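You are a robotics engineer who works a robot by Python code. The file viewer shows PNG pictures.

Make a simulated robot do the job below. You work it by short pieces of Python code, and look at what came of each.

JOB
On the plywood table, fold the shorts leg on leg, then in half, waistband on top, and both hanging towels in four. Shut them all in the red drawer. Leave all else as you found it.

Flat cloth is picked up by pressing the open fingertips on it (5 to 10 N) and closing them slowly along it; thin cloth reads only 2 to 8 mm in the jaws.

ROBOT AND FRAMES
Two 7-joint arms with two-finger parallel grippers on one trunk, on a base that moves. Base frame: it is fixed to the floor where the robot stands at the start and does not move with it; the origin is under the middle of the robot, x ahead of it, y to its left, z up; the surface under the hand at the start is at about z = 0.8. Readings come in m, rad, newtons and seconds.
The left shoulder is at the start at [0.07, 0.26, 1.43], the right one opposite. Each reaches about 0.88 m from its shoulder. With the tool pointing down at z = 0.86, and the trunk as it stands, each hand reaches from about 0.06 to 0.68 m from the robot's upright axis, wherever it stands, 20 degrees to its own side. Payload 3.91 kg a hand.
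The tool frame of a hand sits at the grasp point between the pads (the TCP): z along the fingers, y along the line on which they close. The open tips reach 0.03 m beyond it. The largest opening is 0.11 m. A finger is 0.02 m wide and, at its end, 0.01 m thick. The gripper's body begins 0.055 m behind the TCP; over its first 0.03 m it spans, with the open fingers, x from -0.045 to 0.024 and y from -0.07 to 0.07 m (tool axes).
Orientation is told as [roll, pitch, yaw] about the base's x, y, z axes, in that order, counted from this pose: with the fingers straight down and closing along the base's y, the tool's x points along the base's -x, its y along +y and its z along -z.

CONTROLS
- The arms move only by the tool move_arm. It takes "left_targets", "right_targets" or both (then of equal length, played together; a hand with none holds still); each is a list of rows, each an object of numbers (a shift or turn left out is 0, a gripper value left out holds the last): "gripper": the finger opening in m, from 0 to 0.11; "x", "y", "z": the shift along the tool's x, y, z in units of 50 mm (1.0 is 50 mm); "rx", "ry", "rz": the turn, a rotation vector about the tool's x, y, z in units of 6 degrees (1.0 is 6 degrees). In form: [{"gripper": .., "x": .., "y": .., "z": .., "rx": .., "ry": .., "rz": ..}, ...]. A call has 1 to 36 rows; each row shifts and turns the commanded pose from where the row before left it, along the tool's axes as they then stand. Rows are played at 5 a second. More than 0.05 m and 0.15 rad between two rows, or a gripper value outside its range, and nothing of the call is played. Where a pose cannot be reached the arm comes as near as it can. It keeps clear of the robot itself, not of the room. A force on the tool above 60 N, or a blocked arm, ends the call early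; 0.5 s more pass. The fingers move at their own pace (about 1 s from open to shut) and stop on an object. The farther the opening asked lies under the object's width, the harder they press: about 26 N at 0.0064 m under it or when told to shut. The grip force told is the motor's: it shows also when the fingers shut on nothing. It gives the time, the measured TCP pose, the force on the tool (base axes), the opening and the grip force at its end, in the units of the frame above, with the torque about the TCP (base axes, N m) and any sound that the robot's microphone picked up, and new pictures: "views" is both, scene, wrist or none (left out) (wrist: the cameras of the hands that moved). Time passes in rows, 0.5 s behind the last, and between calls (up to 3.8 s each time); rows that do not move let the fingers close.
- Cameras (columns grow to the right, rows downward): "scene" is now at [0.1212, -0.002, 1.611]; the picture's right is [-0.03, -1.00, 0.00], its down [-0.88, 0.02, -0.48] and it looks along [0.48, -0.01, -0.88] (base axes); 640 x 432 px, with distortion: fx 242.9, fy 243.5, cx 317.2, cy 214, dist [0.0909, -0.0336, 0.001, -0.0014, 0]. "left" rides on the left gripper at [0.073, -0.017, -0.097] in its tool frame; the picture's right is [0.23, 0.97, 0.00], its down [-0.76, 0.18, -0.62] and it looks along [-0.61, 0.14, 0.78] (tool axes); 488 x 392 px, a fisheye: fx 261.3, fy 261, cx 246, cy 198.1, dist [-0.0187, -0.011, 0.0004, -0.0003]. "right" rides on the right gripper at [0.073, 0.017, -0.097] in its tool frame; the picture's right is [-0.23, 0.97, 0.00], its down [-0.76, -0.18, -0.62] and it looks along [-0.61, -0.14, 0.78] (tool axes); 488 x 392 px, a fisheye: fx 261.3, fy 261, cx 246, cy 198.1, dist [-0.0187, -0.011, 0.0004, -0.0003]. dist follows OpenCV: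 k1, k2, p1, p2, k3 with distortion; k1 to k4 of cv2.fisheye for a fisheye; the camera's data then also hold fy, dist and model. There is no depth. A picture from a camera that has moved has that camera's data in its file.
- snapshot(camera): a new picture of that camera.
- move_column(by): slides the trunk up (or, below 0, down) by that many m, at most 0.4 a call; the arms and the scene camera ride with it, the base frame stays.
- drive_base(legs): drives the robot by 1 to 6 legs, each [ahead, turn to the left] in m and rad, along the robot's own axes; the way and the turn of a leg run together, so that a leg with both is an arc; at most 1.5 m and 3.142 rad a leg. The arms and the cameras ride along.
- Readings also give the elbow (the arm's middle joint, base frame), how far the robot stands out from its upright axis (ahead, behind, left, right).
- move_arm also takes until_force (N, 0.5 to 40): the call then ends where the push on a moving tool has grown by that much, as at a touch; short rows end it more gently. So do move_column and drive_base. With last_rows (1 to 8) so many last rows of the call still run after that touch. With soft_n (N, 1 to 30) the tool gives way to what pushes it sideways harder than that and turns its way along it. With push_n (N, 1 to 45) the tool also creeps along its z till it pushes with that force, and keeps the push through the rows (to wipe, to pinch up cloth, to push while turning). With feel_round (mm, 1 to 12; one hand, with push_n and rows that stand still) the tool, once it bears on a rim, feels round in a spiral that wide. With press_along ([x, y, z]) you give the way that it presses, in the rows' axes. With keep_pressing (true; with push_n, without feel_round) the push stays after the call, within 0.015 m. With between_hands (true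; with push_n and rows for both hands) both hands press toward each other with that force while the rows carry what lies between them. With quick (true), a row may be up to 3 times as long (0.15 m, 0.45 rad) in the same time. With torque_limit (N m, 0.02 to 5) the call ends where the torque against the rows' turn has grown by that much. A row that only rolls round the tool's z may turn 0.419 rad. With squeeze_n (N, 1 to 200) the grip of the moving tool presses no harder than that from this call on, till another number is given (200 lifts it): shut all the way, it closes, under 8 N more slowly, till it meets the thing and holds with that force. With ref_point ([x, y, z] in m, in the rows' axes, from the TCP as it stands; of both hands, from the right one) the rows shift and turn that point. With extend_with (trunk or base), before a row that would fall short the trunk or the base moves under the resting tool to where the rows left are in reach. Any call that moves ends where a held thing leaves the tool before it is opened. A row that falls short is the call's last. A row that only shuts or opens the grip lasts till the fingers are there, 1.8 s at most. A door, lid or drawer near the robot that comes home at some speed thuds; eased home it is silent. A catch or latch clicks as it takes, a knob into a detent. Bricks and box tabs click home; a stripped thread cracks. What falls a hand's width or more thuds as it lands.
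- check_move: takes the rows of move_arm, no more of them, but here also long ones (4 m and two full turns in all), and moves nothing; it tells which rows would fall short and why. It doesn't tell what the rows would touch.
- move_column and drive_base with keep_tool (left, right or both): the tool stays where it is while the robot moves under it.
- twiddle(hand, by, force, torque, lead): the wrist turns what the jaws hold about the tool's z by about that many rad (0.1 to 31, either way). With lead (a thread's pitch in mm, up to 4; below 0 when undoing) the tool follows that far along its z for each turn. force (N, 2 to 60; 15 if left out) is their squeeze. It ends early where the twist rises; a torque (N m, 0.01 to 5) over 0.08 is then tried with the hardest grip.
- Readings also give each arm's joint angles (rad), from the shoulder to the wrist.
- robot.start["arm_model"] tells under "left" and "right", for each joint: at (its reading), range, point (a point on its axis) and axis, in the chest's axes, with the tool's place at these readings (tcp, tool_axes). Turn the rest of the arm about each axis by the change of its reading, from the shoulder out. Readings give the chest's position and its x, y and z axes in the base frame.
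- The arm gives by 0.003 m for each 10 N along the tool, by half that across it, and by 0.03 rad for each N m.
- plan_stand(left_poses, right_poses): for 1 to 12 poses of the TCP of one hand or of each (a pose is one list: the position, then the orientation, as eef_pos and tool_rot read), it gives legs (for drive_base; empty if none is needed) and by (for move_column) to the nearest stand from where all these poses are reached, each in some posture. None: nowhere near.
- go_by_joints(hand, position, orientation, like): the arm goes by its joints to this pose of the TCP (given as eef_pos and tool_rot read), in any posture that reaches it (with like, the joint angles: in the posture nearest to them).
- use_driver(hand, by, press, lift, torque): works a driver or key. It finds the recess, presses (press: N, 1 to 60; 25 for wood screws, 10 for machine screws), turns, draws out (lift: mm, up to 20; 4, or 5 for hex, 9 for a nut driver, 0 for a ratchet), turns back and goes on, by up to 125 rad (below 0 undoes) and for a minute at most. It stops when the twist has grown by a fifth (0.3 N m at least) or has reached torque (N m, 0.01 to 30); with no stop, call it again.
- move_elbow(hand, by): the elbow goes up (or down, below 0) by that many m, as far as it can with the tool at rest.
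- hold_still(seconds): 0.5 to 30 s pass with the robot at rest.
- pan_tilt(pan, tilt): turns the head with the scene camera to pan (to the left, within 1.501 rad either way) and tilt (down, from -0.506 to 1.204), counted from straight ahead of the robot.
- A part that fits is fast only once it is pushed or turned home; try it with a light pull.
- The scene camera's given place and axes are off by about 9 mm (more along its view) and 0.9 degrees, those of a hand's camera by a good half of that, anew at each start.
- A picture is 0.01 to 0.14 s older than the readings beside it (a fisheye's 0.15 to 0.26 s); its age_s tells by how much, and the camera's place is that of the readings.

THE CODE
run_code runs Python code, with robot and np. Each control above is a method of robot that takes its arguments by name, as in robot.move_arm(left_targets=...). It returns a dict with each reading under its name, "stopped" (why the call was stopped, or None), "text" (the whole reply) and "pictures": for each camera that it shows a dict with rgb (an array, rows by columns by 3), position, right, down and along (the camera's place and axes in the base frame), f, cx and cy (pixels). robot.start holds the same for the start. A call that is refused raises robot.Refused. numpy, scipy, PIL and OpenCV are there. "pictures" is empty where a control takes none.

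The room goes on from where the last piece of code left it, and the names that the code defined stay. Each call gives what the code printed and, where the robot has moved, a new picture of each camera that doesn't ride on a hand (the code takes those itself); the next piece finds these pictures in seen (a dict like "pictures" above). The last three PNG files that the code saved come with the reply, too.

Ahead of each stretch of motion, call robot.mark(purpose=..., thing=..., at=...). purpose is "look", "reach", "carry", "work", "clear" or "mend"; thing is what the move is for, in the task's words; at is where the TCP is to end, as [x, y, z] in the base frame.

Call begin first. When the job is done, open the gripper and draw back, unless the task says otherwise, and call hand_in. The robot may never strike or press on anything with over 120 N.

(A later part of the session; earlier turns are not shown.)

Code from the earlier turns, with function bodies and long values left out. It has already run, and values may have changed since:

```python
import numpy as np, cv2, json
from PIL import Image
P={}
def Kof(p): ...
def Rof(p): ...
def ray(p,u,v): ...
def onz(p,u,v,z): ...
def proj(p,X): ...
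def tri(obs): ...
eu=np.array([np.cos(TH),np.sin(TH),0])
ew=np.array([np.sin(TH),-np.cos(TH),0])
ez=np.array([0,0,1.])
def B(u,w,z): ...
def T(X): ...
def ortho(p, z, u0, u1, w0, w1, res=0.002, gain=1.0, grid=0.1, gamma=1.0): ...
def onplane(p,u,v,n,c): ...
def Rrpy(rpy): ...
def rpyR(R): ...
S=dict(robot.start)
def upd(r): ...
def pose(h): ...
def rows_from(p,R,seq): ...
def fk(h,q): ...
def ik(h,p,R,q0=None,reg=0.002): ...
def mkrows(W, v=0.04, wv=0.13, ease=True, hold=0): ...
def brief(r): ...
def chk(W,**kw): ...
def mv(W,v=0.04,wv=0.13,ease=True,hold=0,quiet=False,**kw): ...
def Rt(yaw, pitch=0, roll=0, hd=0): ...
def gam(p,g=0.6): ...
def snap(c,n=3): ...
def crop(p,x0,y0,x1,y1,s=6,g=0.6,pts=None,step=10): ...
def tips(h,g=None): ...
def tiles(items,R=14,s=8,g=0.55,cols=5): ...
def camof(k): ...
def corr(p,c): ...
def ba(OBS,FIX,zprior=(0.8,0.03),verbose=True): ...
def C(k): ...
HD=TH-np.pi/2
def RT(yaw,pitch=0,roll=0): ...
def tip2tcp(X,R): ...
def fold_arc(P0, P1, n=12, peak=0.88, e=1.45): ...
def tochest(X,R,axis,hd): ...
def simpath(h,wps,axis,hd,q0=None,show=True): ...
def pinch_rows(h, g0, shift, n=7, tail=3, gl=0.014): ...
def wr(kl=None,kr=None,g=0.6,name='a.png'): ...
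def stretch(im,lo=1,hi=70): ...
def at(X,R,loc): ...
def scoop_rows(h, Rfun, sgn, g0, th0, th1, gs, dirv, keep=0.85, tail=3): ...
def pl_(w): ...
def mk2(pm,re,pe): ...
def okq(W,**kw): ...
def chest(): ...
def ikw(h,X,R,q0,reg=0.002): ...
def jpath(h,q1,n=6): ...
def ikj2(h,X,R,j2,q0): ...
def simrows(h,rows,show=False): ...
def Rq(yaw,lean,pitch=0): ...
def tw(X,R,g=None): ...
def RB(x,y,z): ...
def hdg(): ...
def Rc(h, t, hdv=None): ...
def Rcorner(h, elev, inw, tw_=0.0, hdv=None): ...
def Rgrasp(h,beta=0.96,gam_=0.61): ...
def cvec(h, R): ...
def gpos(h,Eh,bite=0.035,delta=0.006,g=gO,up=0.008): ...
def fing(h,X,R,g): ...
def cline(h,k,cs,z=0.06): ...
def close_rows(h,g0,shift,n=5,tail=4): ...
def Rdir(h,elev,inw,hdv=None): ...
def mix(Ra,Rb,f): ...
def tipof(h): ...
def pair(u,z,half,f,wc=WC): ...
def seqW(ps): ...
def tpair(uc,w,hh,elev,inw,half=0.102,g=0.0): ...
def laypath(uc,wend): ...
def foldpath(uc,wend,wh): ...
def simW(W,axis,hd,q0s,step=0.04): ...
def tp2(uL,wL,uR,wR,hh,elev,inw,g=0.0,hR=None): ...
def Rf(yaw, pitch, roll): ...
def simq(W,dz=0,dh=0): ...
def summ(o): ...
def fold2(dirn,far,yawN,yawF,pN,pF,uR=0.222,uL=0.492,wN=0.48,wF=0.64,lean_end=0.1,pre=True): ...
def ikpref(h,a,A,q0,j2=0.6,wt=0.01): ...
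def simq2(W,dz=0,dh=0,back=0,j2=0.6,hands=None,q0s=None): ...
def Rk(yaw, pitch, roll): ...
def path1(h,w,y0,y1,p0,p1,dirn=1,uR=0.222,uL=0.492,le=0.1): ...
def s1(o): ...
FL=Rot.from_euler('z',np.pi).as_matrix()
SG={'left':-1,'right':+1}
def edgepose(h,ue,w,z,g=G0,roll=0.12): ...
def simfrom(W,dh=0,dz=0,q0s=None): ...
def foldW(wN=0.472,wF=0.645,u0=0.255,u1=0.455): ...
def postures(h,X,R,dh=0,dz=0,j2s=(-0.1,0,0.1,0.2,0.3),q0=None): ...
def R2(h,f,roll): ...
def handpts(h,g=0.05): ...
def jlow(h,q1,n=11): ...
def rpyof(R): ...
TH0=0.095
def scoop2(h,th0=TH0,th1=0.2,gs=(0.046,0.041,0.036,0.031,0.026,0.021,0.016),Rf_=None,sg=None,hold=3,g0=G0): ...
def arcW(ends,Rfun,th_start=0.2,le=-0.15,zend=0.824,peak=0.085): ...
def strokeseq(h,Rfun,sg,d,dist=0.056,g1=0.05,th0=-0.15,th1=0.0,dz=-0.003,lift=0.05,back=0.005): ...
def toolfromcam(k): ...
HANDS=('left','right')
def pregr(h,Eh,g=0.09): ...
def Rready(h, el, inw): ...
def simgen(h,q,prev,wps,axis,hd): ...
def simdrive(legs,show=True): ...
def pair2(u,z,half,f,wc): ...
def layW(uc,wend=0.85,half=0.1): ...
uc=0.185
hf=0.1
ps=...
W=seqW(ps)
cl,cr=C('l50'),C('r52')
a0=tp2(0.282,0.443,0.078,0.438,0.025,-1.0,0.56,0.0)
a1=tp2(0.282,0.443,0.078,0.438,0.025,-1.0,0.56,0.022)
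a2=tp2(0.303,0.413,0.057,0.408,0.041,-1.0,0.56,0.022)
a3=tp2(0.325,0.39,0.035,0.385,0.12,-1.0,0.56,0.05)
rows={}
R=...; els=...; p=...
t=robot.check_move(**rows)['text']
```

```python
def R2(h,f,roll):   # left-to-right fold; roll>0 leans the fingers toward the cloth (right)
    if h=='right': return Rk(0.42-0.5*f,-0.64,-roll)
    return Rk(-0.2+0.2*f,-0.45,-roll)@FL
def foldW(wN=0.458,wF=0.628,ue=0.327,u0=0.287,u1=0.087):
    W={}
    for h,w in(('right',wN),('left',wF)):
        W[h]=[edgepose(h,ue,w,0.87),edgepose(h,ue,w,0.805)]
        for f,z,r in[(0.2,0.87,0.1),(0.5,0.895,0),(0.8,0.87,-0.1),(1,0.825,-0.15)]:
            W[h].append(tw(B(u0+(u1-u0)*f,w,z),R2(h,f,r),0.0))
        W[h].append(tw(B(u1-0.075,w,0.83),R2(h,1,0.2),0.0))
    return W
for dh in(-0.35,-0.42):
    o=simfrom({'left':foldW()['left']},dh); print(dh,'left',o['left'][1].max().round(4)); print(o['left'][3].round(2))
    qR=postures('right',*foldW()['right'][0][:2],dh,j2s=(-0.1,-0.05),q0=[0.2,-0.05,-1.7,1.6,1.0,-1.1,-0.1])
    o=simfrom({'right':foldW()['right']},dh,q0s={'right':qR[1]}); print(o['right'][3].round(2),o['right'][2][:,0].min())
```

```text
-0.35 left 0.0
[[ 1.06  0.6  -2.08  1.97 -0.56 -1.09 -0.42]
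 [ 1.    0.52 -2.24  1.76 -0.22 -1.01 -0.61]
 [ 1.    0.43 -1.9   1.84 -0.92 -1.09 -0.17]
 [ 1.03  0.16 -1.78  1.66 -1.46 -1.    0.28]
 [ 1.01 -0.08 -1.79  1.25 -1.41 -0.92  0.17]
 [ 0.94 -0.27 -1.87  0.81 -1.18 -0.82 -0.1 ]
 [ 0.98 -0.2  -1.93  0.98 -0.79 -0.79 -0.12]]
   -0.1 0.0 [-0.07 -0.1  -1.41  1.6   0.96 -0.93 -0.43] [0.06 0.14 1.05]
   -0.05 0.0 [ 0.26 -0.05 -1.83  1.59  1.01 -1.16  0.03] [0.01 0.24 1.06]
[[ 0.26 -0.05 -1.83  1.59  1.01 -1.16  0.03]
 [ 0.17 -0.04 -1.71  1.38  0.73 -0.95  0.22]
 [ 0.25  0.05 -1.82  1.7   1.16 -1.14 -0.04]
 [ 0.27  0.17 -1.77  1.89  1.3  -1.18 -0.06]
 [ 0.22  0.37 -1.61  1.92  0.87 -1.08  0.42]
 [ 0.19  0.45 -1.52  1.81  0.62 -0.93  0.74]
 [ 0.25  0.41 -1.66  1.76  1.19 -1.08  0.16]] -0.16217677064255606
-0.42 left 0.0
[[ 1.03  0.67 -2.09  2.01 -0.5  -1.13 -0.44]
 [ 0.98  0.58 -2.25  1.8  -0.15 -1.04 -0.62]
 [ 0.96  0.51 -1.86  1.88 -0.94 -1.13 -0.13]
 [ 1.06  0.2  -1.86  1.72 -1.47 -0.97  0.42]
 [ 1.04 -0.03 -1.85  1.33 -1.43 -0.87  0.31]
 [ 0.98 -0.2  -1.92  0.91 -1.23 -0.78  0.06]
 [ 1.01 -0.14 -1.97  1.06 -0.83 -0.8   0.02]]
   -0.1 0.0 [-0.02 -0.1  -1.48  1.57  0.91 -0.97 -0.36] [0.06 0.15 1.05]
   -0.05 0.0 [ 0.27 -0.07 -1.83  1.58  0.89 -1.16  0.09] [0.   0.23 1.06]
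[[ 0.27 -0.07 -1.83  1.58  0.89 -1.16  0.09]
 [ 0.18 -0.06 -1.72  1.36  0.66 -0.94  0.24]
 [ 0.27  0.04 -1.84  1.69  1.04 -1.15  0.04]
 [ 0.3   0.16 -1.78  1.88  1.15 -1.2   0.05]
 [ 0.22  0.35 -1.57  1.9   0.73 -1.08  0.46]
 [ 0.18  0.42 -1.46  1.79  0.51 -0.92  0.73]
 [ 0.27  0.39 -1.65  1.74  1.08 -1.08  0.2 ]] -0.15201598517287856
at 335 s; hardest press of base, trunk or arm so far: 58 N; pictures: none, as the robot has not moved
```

```python
robot.mark(purpose='reach',thing='white towel',at=[float(x) for x in edgepose('right',0.327,0.458,0.805)[0]])
r=upd(robot.drive_base(legs=[[0,-0.385]])); brief(r); print(hdg()-HD)
P['s50']=snap('scene')
Image.fromarray(ortho(C('s50'),0.806,-0.05,0.6,0.35,0.8,0.0007,gamma=0.8)).save('b.png')
hv={'right':edgepose('right',0.332,0.447,0.875),'left':edgepose('left',0.333,0.622,0.865)}
qLf=postures('left',*hv['left'][:2],j2s=(0.6,),q0=[-0.017,0.559,-0.674,1.981,-0.274,-1.234,-1.81])[0]
jlow('left',qLf,7)
qRn=postures('right',*hv['right'][:2],j2s=(-0.07,),q0=[0.2,-0.05,-1.7,1.6,1.0,-1.1,-0.1])[0]
jlow('right',qRn,7); jpath('right',qRn,7)
o=simfrom({'left':foldW()['left']},q0s={'left':qLf}); print(o['left'][3].round(2))
```

```text
stopped: None
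left T [0.255  0.3932 0.9407] rpy [0.644, -0.456, 2.984] F [0.7, -1.5, 2.3] open 0.0502 grip 0.1 elbowT [0.628  0.4853 1.1151] q [0.271, 0.648, -1.974, 2.236, 1.004, -0.801, -0.838]
right T [-0.0405  0.2647  0.9418] rpy [-0.639, -0.461, 0.478] F [0.4, 0.0, -0.4] open 0.0502 grip 0.0 elbowT [-0.0593 -0.1327  1.154 ] q [-0.761, 0.398, 0.164, 2.239, -0.874, -0.452, -0.607]
base [0.3093, 0.0025, -1.406] chest [0.2591 0.1678 1.4258] t 336.6
  + hardest press of base, trunk or arm so far : 58 N
  + stops so far : 2
-0.4125361243850111
   0.6 0.0 [-0.02  0.6  -0.73  2.01 -0.23 -1.24 -1.78] [0.64 0.43 1.1 ]
[0.255 0.393 0.941] low 7 [0.254 0.379 0.896]
[0.234 0.417 0.936] low 7 [0.238 0.409 0.889]
[0.224 0.448 0.928] low 7 [0.233 0.449 0.882]
[0.226 0.484 0.92 ] low 9 [0.233 0.475 0.874]
[0.241 0.525 0.91 ] low 9 [0.256 0.523 0.866]
[0.271 0.566 0.902] low 9 [0.294 0.571 0.86 ]
[0.314 0.605 0.895] low 9 [0.344 0.615 0.859]
   -0.07 0.0 [ 0.2  -0.07 -1.8   1.59  1.05 -1.13 -0.09] [0.02 0.21 1.06]
[-0.041  0.265  0.942] low 6 [-0.029  0.256  0.897]
[0.016 0.345 0.92 ] low 6 [0.037 0.34  0.879]
[0.088 0.408 0.909] low 6 [0.117 0.404 0.872]
[0.169 0.446 0.907] low 6 [0.202 0.442 0.874]
[0.241 0.459 0.909] low 6 [0.276 0.453 0.878]
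[0.29  0.451 0.908] low 6 [0.325 0.446 0.877]
[0.305 0.439 0.902] low 6 [0.337 0.436 0.868]
[-0.041  0.265  0.942] z [ 0.3   0.63 -0.72] elb [-0.06 -0.13  1.15]
[0.016 0.345 0.92 ] z [ 0.28  0.69 -0.66] elb [-0.04 -0.08  1.11]
[0.088 0.408 0.909] z [ 0.28  0.7  -0.66] elb [-0.02 -0.03  1.08]
[0.169 0.446 0.907] z [ 0.3   0.66 -0.69] elb [-0.01  0.03  1.06]
[0.241 0.459 0.909] z [ 0.3   0.61 -0.73] elb [0.   0.1  1.05]
[0.29  0.451 0.908] z [ 0.25  0.57 -0.78] elb [0.01 0.16 1.05]
[0.305 0.439 0.902] z [ 0.16  0.58 -0.8 ] elb [0.02 0.21 1.06]
[[-0.02  0.56 -0.67  2.   -0.3  -1.26 -1.76]
 [ 0.04  0.58 -0.89  1.79 -0.   -1.08 -1.88]
 [ 0.12  0.46 -0.86  1.91 -0.03 -1.36 -1.89]
 [ 0.32  0.33 -1.04  1.82 -0.   -1.6  -1.79]
 [ 0.44  0.13 -1.16  1.52  0.01 -1.64 -1.71]
 [ 0.5  -0.03 -1.21  1.16  0.04 -1.52 -1.66]
 [ 0.48 -0.06 -1.18  1.15  0.09 -1.21 -1.59]]
at 337 s; hardest press of base, trunk or arm so far: 58 N; pictures: scene, b.png
```

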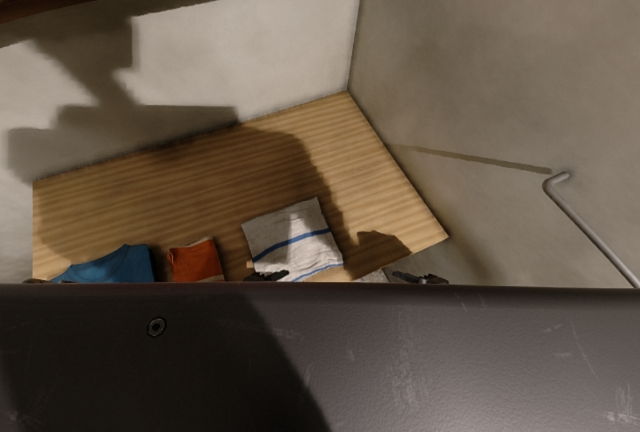

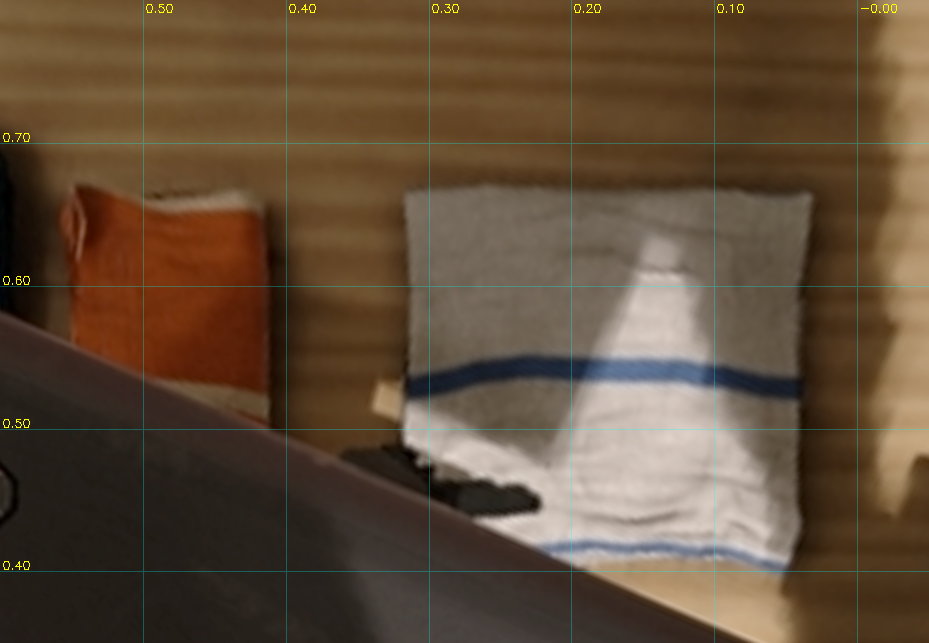

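```python
def gbj(h,p,R,q):
    r=upd(robot.go_by_joints(hand=h,position=[float(x) for x in p],orientation=rpyof(R),like=[float(x) for x in q])); return r
r=gbj('left',*hv['left'][:2],qLf); print(r['stopped'])
if r['stopped'] is None:
    r=gbj('right',*hv['right'][:2],qRn)
brief(r)
wr('l52','r54',g=0.8)
Image.fromarray(np.hstack([ortho(C(k),0.803,0.2,0.42,0.37,0.71,0.0004,gamma=0.8,grid=0.02) for k in('l52','r54')])).save('c.png')
```

```text
None
stopped: None
left T [0.3148 0.605  0.8948] rpy [0.134, 0.448, 2.005] F [0.5, 0.1, 2.0] open 0.0502 grip 0.0 elbowT [0.6452 0.4405 1.107 ] q [0.01, 0.623, -0.771, 2.005, -0.234, -1.232, -1.728]
right T [0.3052 0.4398 0.9019] rpy [-0.148, -0.637, -0.489] F [0.6, 0.2, -0.7] open 0.0502 grip 0.0 elbowT [0.023  0.2033 1.056 ] q [0.169, -0.075, -1.766, 1.59, 1.045, -1.105, -0.131]
base [0.3093, 0.0025, -1.406] chest [0.2591 0.1678 1.4263] t 342.6
  + hardest press of base, trunk or arm so far : 58 N
  + stops so far : 2
at 343 s; hardest press of base, trunk or arm so far: 58 N; pictures: scene, a.png, c.png
```

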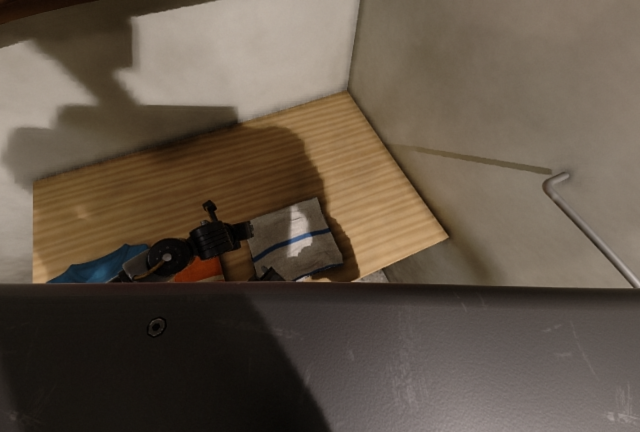

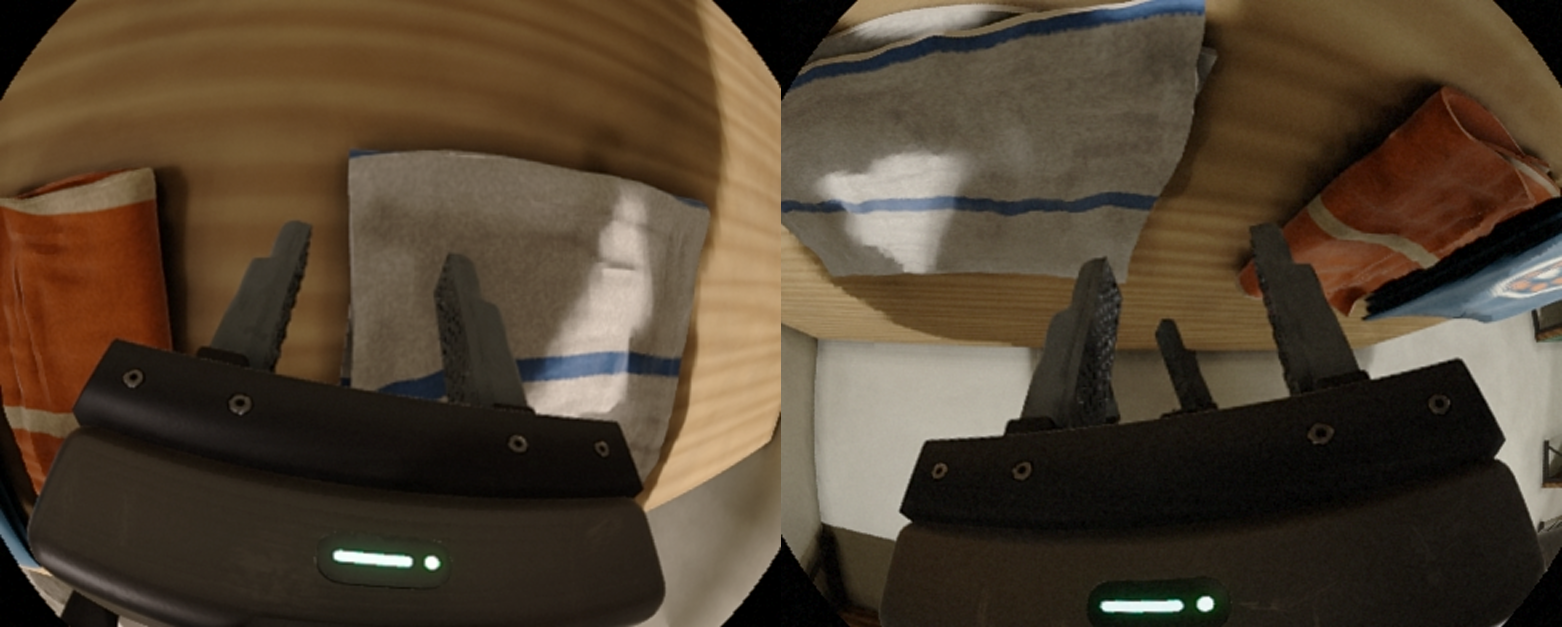

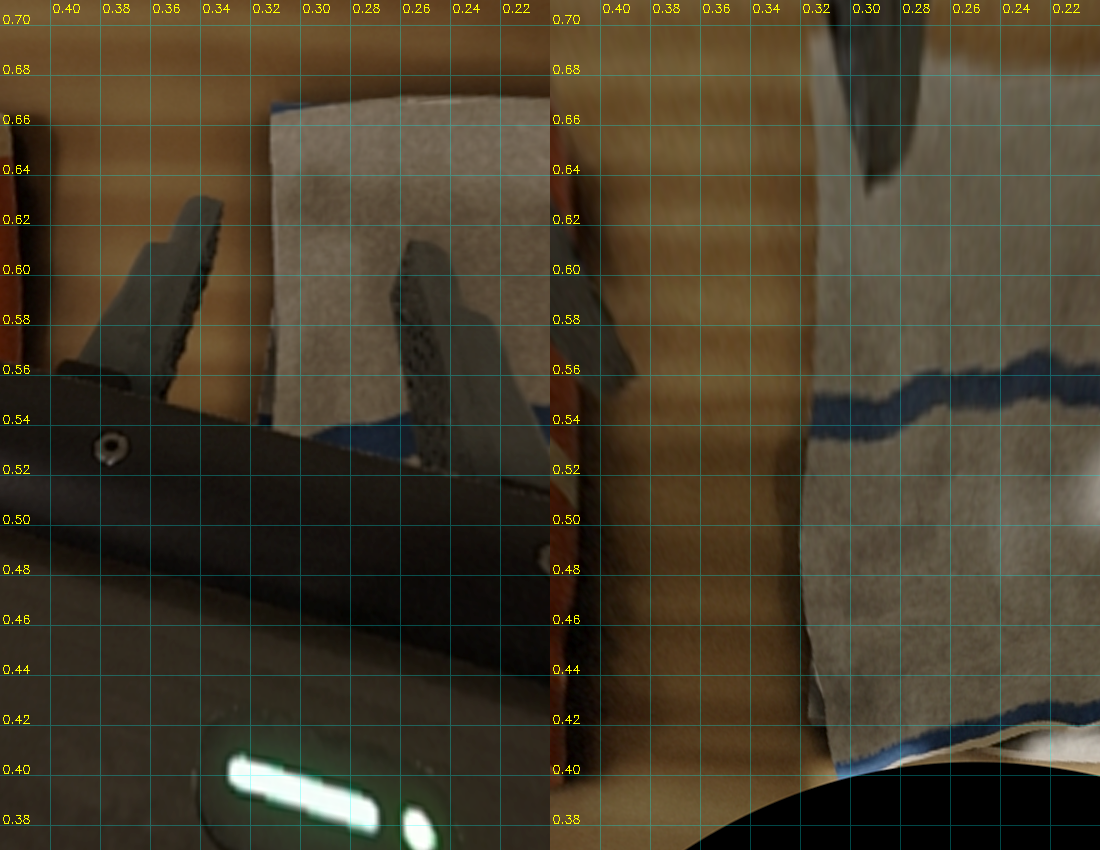

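```python
r=upd(robot.hold_still(seconds=0.5)); brief(r)
W={'right':[edgepose('right',0.3275,0.451,0.808,roll=TH0)],'left':[edgepose('left',0.3205,0.633,0.8065,roll=TH0)]}
rows=mkrows(W,v=0.025)
for h in HANDS: simrows(h,rows[h+'_targets'])
if chk(W,v=0.025):
    robot.mark(purpose='reach',thing='white towel',at=[float(x) for x in W['right'][0][0]])
    F0={h:np.array(S[h+'_wrist_force']) for h in HANDS}
    r=mv(W,v=0.025)
    for h in HANDS:
        p,R=pose(h); print(h,'outer',T(p+R@[0,SG[h]*0.025,0.03]),'inner',T(p+R@[0,-SG[h]*0.025,0.03]),np.array(S[h+'_wrist_force'])-F0[h])
    wr('l53','r55',g=0.8)
```

```text
stopped: None
left T [0.3148 0.605  0.8948] rpy [0.134, 0.448, 2.005] F [0.3, 0.0, 2.0] open 0.0502 grip 0.2 elbowT [0.6452 0.4405 1.107 ] q [0.01, 0.623, -0.771, 2.005, -0.236, -1.232, -1.728]
right T [0.3052 0.4398 0.9019] rpy [-0.147, -0.637, -0.489] F [0.6, 0.0, -0.7] open 0.0502 grip 0.0 elbowT [0.0238 0.2039 1.056 ] q [0.169, -0.075, -1.765, 1.59, 1.044, -1.107, -0.131]
base [0.3093, 0.0024, -1.406] chest [0.2591 0.1677 1.4262] t 343.1
  + left_mean force : [0.3, 0.02, 1.97]
  + right_mean force : [0.58, 0.12, -0.71]
  + hardest press of base, trunk or arm so far : 58 N
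  + stops so far : 2
left sim: minJ2 0.58 J5 -0.18 -0.02 J6 -1.21 -1.11 err 0.0 elbow u 0.62 0.64 zmin 1.1
right sim: minJ2 -0.06 J5 0.68 0.96 J6 -1.07 -0.9 err 0.0 elbow u 0.02 0.02 zmin 1.05
4 rows: every row is in reach
stopped: None
left T [0.3006 0.6156 0.8356] rpy [0.108, 0.447, 1.995] F [0.7, 0.3, 3.1] open 0.0502 grip 0.1 elbowT [0.6196 0.4596 1.1   ] q [0.108, 0.583, -0.962, 1.773, -0.024, -1.108, -1.812]
right T [0.2993 0.4436 0.8347] rpy [-0.122, -0.635, -0.501] F [0.5, -0.2, 0.3] open 0.0502 grip 0.4 elbowT [0.0224 0.1767 1.051 ] q [0.093, -0.044, -1.604, 1.398, 0.689, -0.901, 0.098]
base [0.3093, 0.0024, -1.406] chest [0.2587 0.1675 1.4263] t 344.2
  + left joints allow a turn about the tool's z of : [2.793, -2.618]
  + right joints allow a turn about the tool's z of : [1.047, -2.967]
  + hardest press of base, trunk or arm so far : 58 N
  + stops so far : 2
left outer [0.3198 0.6328 0.8063] inner [0.2711 0.623  0.8111] [0.4 0.3 1.1]
right outer [0.3272 0.4507 0.8083] inner [0.2818 0.471  0.8132] [-0.1 -0.2  1. ]
at 344 s; hardest press of base, trunk or arm so far: 58 N; pictures: scene, a.png
```

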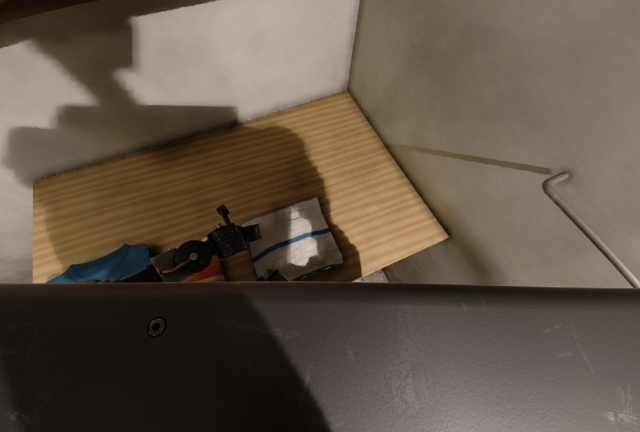

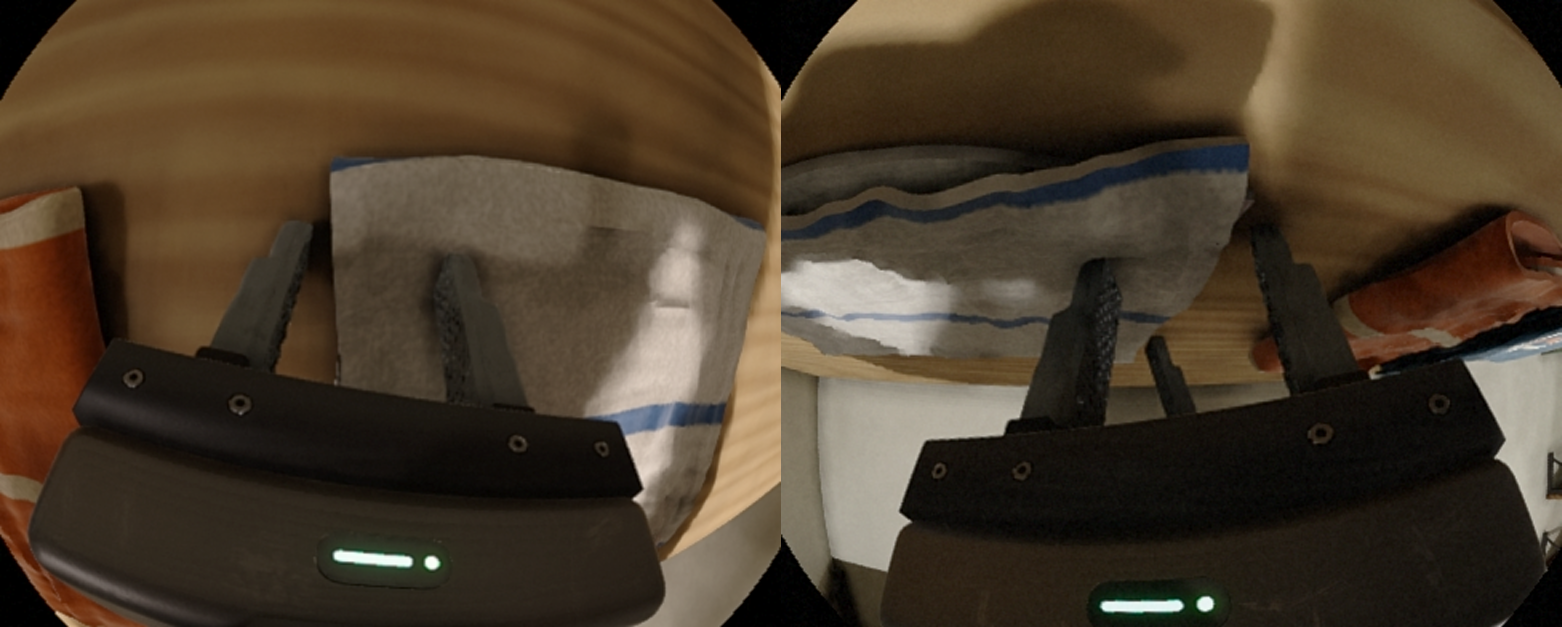

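```python
rows={h+'_targets':scoop2(h,hold=6) for h in HANDS}
for h in HANDS: simrows(h,rows[h+'_targets'])
t=robot.check_move(**rows)['text']; print(t)
if t.startswith('every'):
    r=upd(robot.move_arm(**rows,push_n=8)); brief(r)
    print([T(tipof(h)) for h in HANDS])
    P['l54']=snap('left',4); P['r56']=snap('right',4); wr('l54','r56',g=0.6)
    P['s51']=snap('scene')
    Image.fromarray(ortho(C('s51'),0.806,-0.05,0.45,0.35,0.75,0.0006,gamma=0.7)).save('b.png')
```

```text
left sim: minJ2 0.58 J5 -0.08 -0.02 J6 -1.11 -0.99 err 0.0 elbow u 0.62 0.62 zmin 1.1
right sim: minJ2 -0.07 J5 0.69 0.84 J6 -0.92 -0.9 err 0.0 elbow u 0.02 0.03 zmin 1.05
every row is in reach
stopped: None
left T [0.2912 0.6147 0.8346] rpy [0.223, 0.443, 2.044] F [0.1, 0.0, 9.0] open 0.0083 grip 10.7 elbowT [0.6234 0.4538 1.1   ] q [0.084, 0.585, -0.916, 1.761, -0.075, -0.991, -1.759]
right T [0.2917 0.4519 0.8329] rpy [-0.251, -0.63, -0.426] F [0.3, -0.9, 11.1] open 0.0081 grip 23.1 elbowT [0.0313 0.1886 1.054 ] q [0.117, -0.079, -1.672, 1.33, 0.822, -0.902, 0.014]
base [0.3093, 0.0024, -1.406] chest [0.2588 0.1661 1.4262] t 352.7
  + left_mean force : [0.07, 0.0, 8.9]
  + right_mean force : [0.32, -0.76, 11.12]
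  + left joints allow a turn about the tool's z of : [2.618, -2.618]
  + right joints allow a turn about the tool's z of : [0.698, -2.967]
  + hardest press of base, trunk or arm so far : 58 N
  + stops so far : 2
[array([0.2833, 0.6265, 0.8082]), array([0.2947, 0.4703, 0.8094])]
at 353 s; hardest press of base, trunk or arm so far: 58 N; pictures: scene, a.png, b.png
```

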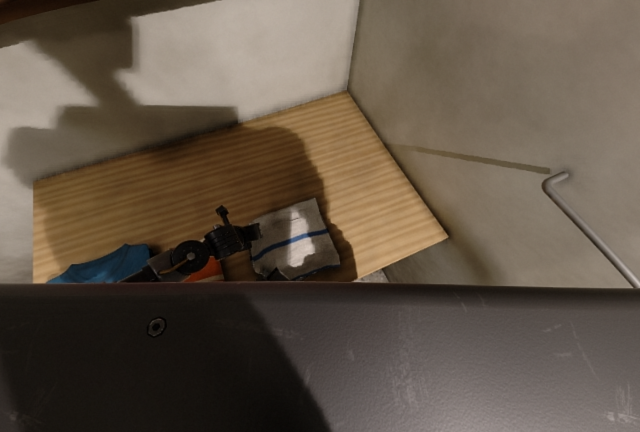

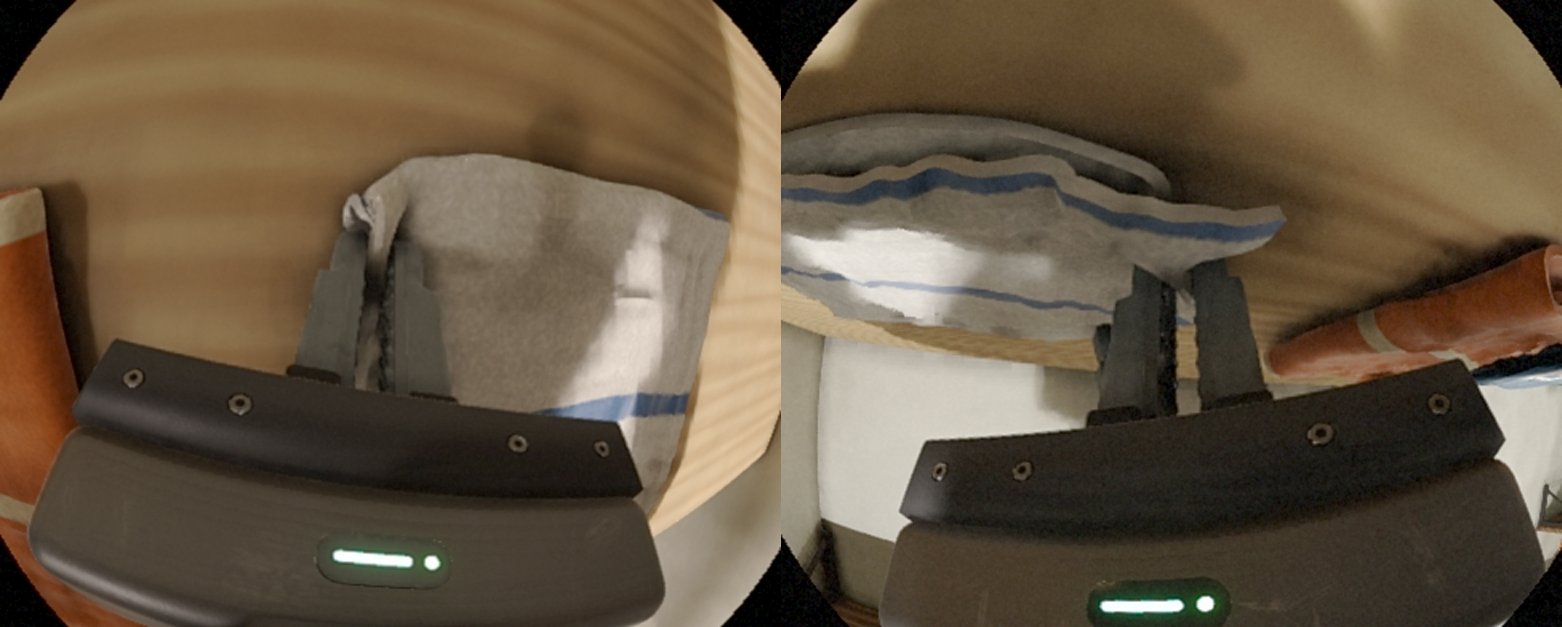

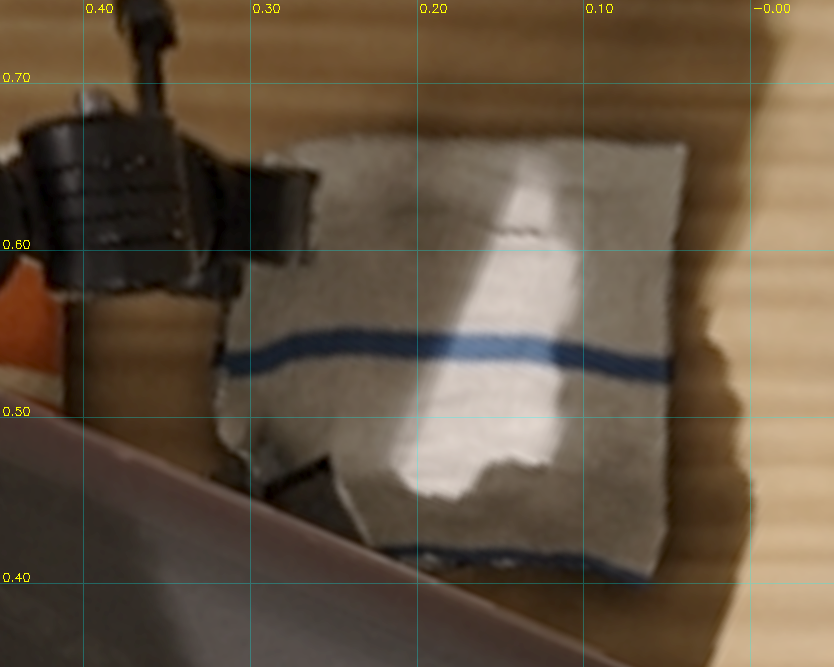

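```python
r=upd(robot.hold_still(seconds=0.5)); brief(r)
P['l54']=snap('left',5); P['r56']=snap('right',5)
Image.fromarray(np.hstack([crop(P['l54'],170,85,300,225,s=6,g=0.5),crop(P['r56'],190,85,320,225,s=6,g=0.45)])).save('c.png')
```

```text
stopped: None
left T [0.2912 0.6147 0.8346] rpy [0.223, 0.443, 2.044] F [0.0, -0.1, 8.8] open 0.0083 grip 9.2 elbowT [0.6234 0.4538 1.1   ] q [0.084, 0.585, -0.916, 1.761, -0.075, -0.991, -1.759]
right T [0.2917 0.4519 0.8329] rpy [-0.251, -0.63, -0.426] F [0.2, -0.7, 11.1] open 0.0081 grip 22.4 elbowT [0.0313 0.1886 1.054 ] q [0.117, -0.079, -1.672, 1.33, 0.822, -0.902, 0.014]
base [0.3093, 0.0025, -1.406] chest [0.2588 0.1661 1.4262] t 353.2
  + left_mean force : [0.06, -0.02, 8.89]
  + right_mean force : [0.31, -0.75, 11.16]
  + hardest press of base, trunk or arm so far : 58 N
  + stops so far : 2
at 353 s; hardest press of base, trunk or arm so far: 58 N; pictures: scene, c.png
```

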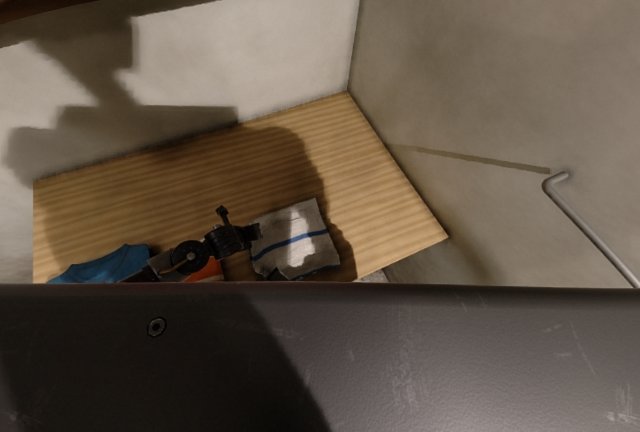

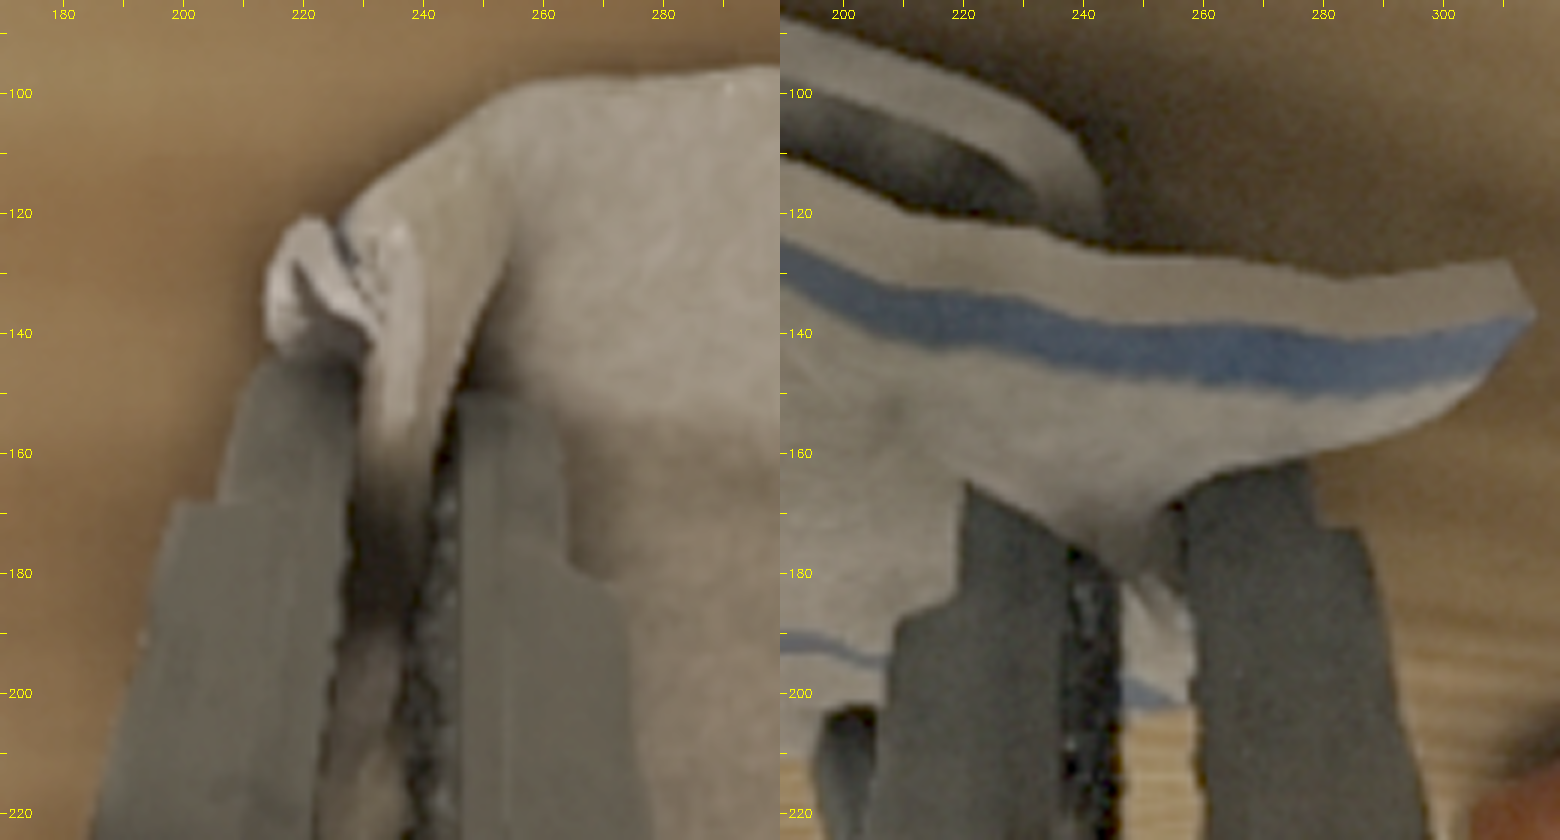

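```python
W=arcW({'right':(0.087,0.461),'left':(0.085,0.622)},R2,zend=0.826)
rows=mkrows(W,v=0.025)
for h in HANDS: qs,els=simrows(h,rows[h+'_targets'])
if chk(W,v=0.025):
    robot.mark(purpose='work',thing='white towel',at=[float(x) for x in W['right'][-1][0]])
    mv(W,v=0.025)
    wr('l55','r57',g=0.65)
    P['s52']=snap('scene')
    Image.fromarray(ortho(C('s52'),0.81,-0.1,0.4,0.35,0.75,0.0006,gamma=0.7)).save('b.png')
```

```text
left sim: minJ2 -0.03 J5 -0.18 -0.1 J6 -1.67 -1.05 err 0.0 elbow u 0.35 0.62 zmin 1.08
right sim: minJ2 -0.07 J5 0.48 1.13 J6 -1.14 -0.9 err 0.0 elbow u -0.13 0.03 zmin 1.05
12 rows: every row is in reach
stopped: None
left T [0.0819 0.6096 0.8496] rpy [-0.169, 0.44, 2.07] F [-0.5, 3.0, 1.6] open 0.0065 grip 6.0 elbowT [0.3535 0.4967 1.103 ] q [0.51, -0.035, -1.197, 1.154, -0.147, -1.518, -1.503]
right T [0.0848 0.4432 0.8468] rpy [0.176, -0.628, -1.176] F [1.7, -1.4, 0.5] open 0.007 grip 19.3 elbowT [-0.1225  0.1041  1.065 ] q [0.042, 0.386, -1.26, 1.785, 0.475, -0.894, 0.578]
base [0.3093, 0.0025, -1.406] chest [0.2593 0.1675 1.4262] t 356.1
  + left joints allow a turn about the tool's z of : [3.316, -1.745]
  + right joints allow a turn about the tool's z of : [2.793, -4.887]
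  + hardest press of base, trunk or arm so far : 58 N
  + stops so far : 2
at 356 s; hardest press of base, trunk or arm so far: 58 N; pictures: scene, a.png, b.png
```

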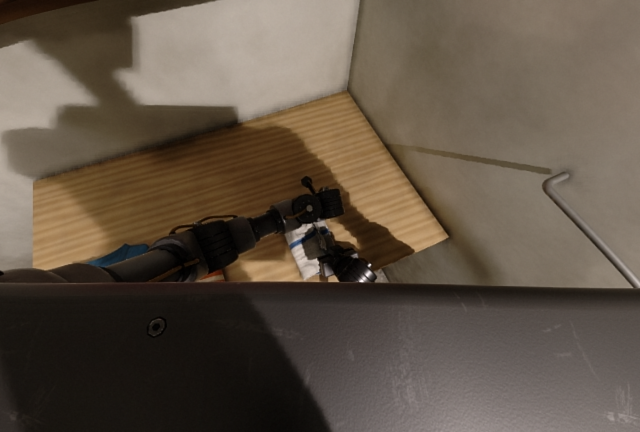

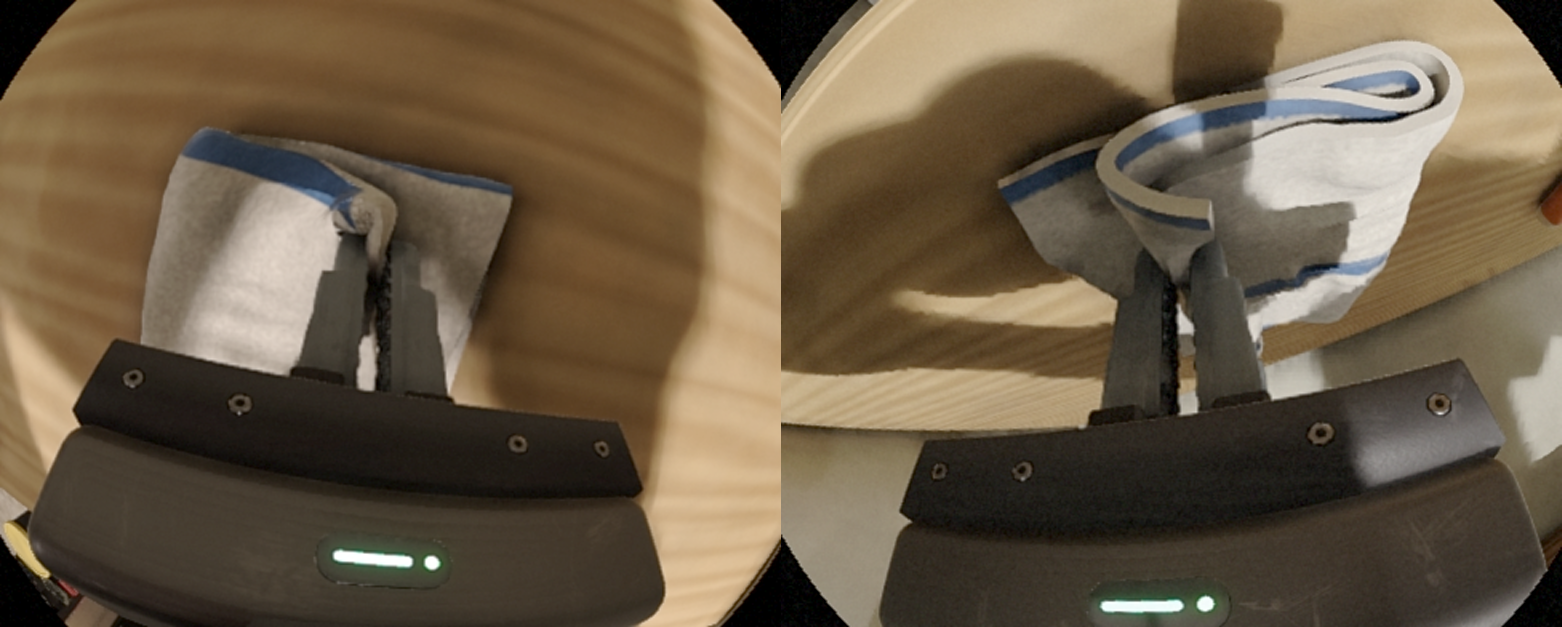

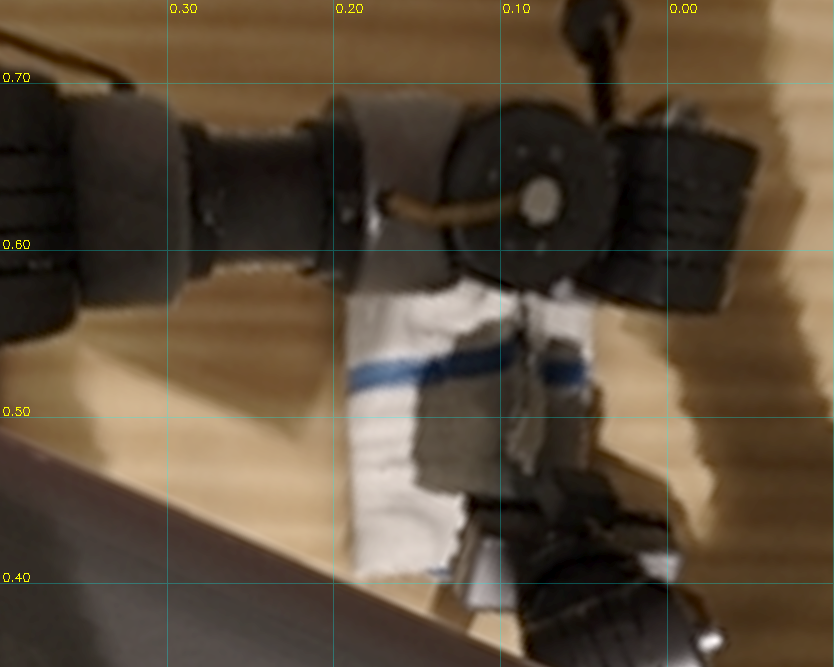

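```python
def brushseq(h,Rfun,sg,d,pre,dist=0.05,g1=0.045,th0=-0.15,th1=0.15,up=0.005,lift=0.05):
    p,R=pose(h); g0=S[h+'_opening']; seq=[(p+pre*0.5,R,0.0),(p+pre,R,0.0)]; o=p+pre+R@np.array([0,sg*g0/2,0.03])
    for g,s,z,f in[(0.02,0,0,0.15),(0.035,0,0.5,0.35),(g1,0.04,1,0.55),(g1,0.2,1,0.7),(g1,0.42,1,0.8),(g1,0.64,0.8,0.9),(g1,0.85,0.5,1),(g1,1,0.5,1)]:
        Q=Rfun(th0+(th1-th0)*f); seq.append((at(o+d*dist*s+ez*up*z,Q,[0,sg*g/2,0.03]),Q,g))
    pe,Q,_=seq[-1]
    return seq+[(pe+ez*lift*0.3+d*0.002,Q,g1),(pe+ez*lift*0.75,Q,g1),(pe+ez*lift-d*0.005,Q,g1)]
sq={h:brushseq(h,(lambda th,h=h:R2(h,1,th)),SG[h],-eu,-eu*0.008+ew*(-0.002 if h=='left' else 0.001),th1=0.2 if h=='left' else 0.12) for h in HANDS}
rows={h+'_targets':rows_from(*pose(h),sq[h]) for h in HANDS}
for h in HANDS: qs,els=simrows(h,rows[h+'_targets'])
t=robot.check_move(**rows)['text']; print(t)
if t.startswith('every') and els[:,0].min()>-0.19:
    robot.mark(purpose='work',thing='white towel',at=[float(x) for x in sq['right'][-1][0]])
    r=upd(robot.move_arm(**rows)); brief(r)
    wr('l56','r58',g=0.7)
    Image.fromarray(np.hstack([ortho(C(k),0.814,-0.06,0.24,0.36,0.72,0.0005,gamma=0.7,grid=0.05) for k in('l56','r58')])).save('b.png')
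```

```text
left sim: minJ2 -0.06 J5 -0.14 -0.04 J6 -1.51 -1.22 err 0.0 elbow u 0.34 0.37 zmin 1.1
right sim: minJ2 0.38 J5 0.44 1.13 J6 -1.1 -0.89 err 0.0 elbow u -0.15 -0.12 zmin 1.07
every row is in reach
stopped: None
left T [0.0191 0.6084 0.9069] rpy [0.223, 0.442, 2.248] F [0.4, 0.2, 1.7] open 0.0447 grip 0.1 elbowT [0.3614 0.503  1.102 ] q [0.513, -0.007, -1.164, 1.353, -0.066, -1.379, -1.452]
right T [0.0189 0.4418 0.9014] rpy [-0.141, -0.635, -0.988] F [0.5, 0.3, -1.0] open 0.0447 grip 0.0 elbowT [-0.1411  0.1254  1.07  ] q [0.131, 0.41, -1.412, 1.957, 1.119, -1.101, -0.047]
base [0.3093, 0.0025, -1.406] chest [0.259  0.1675 1.4257] t 359.2
  + left joints allow a turn about the tool's z of : [3.665, -1.396]
  + right joints allow a turn about the tool's z of : [3.665, -6.283]
  + hardest press of base, trunk or arm so far : 58 N
  + stops so far : 2
at 359 s; hardest press of base, trunk or arm so far: 58 N; pictures: scene, a.png, b.png
```

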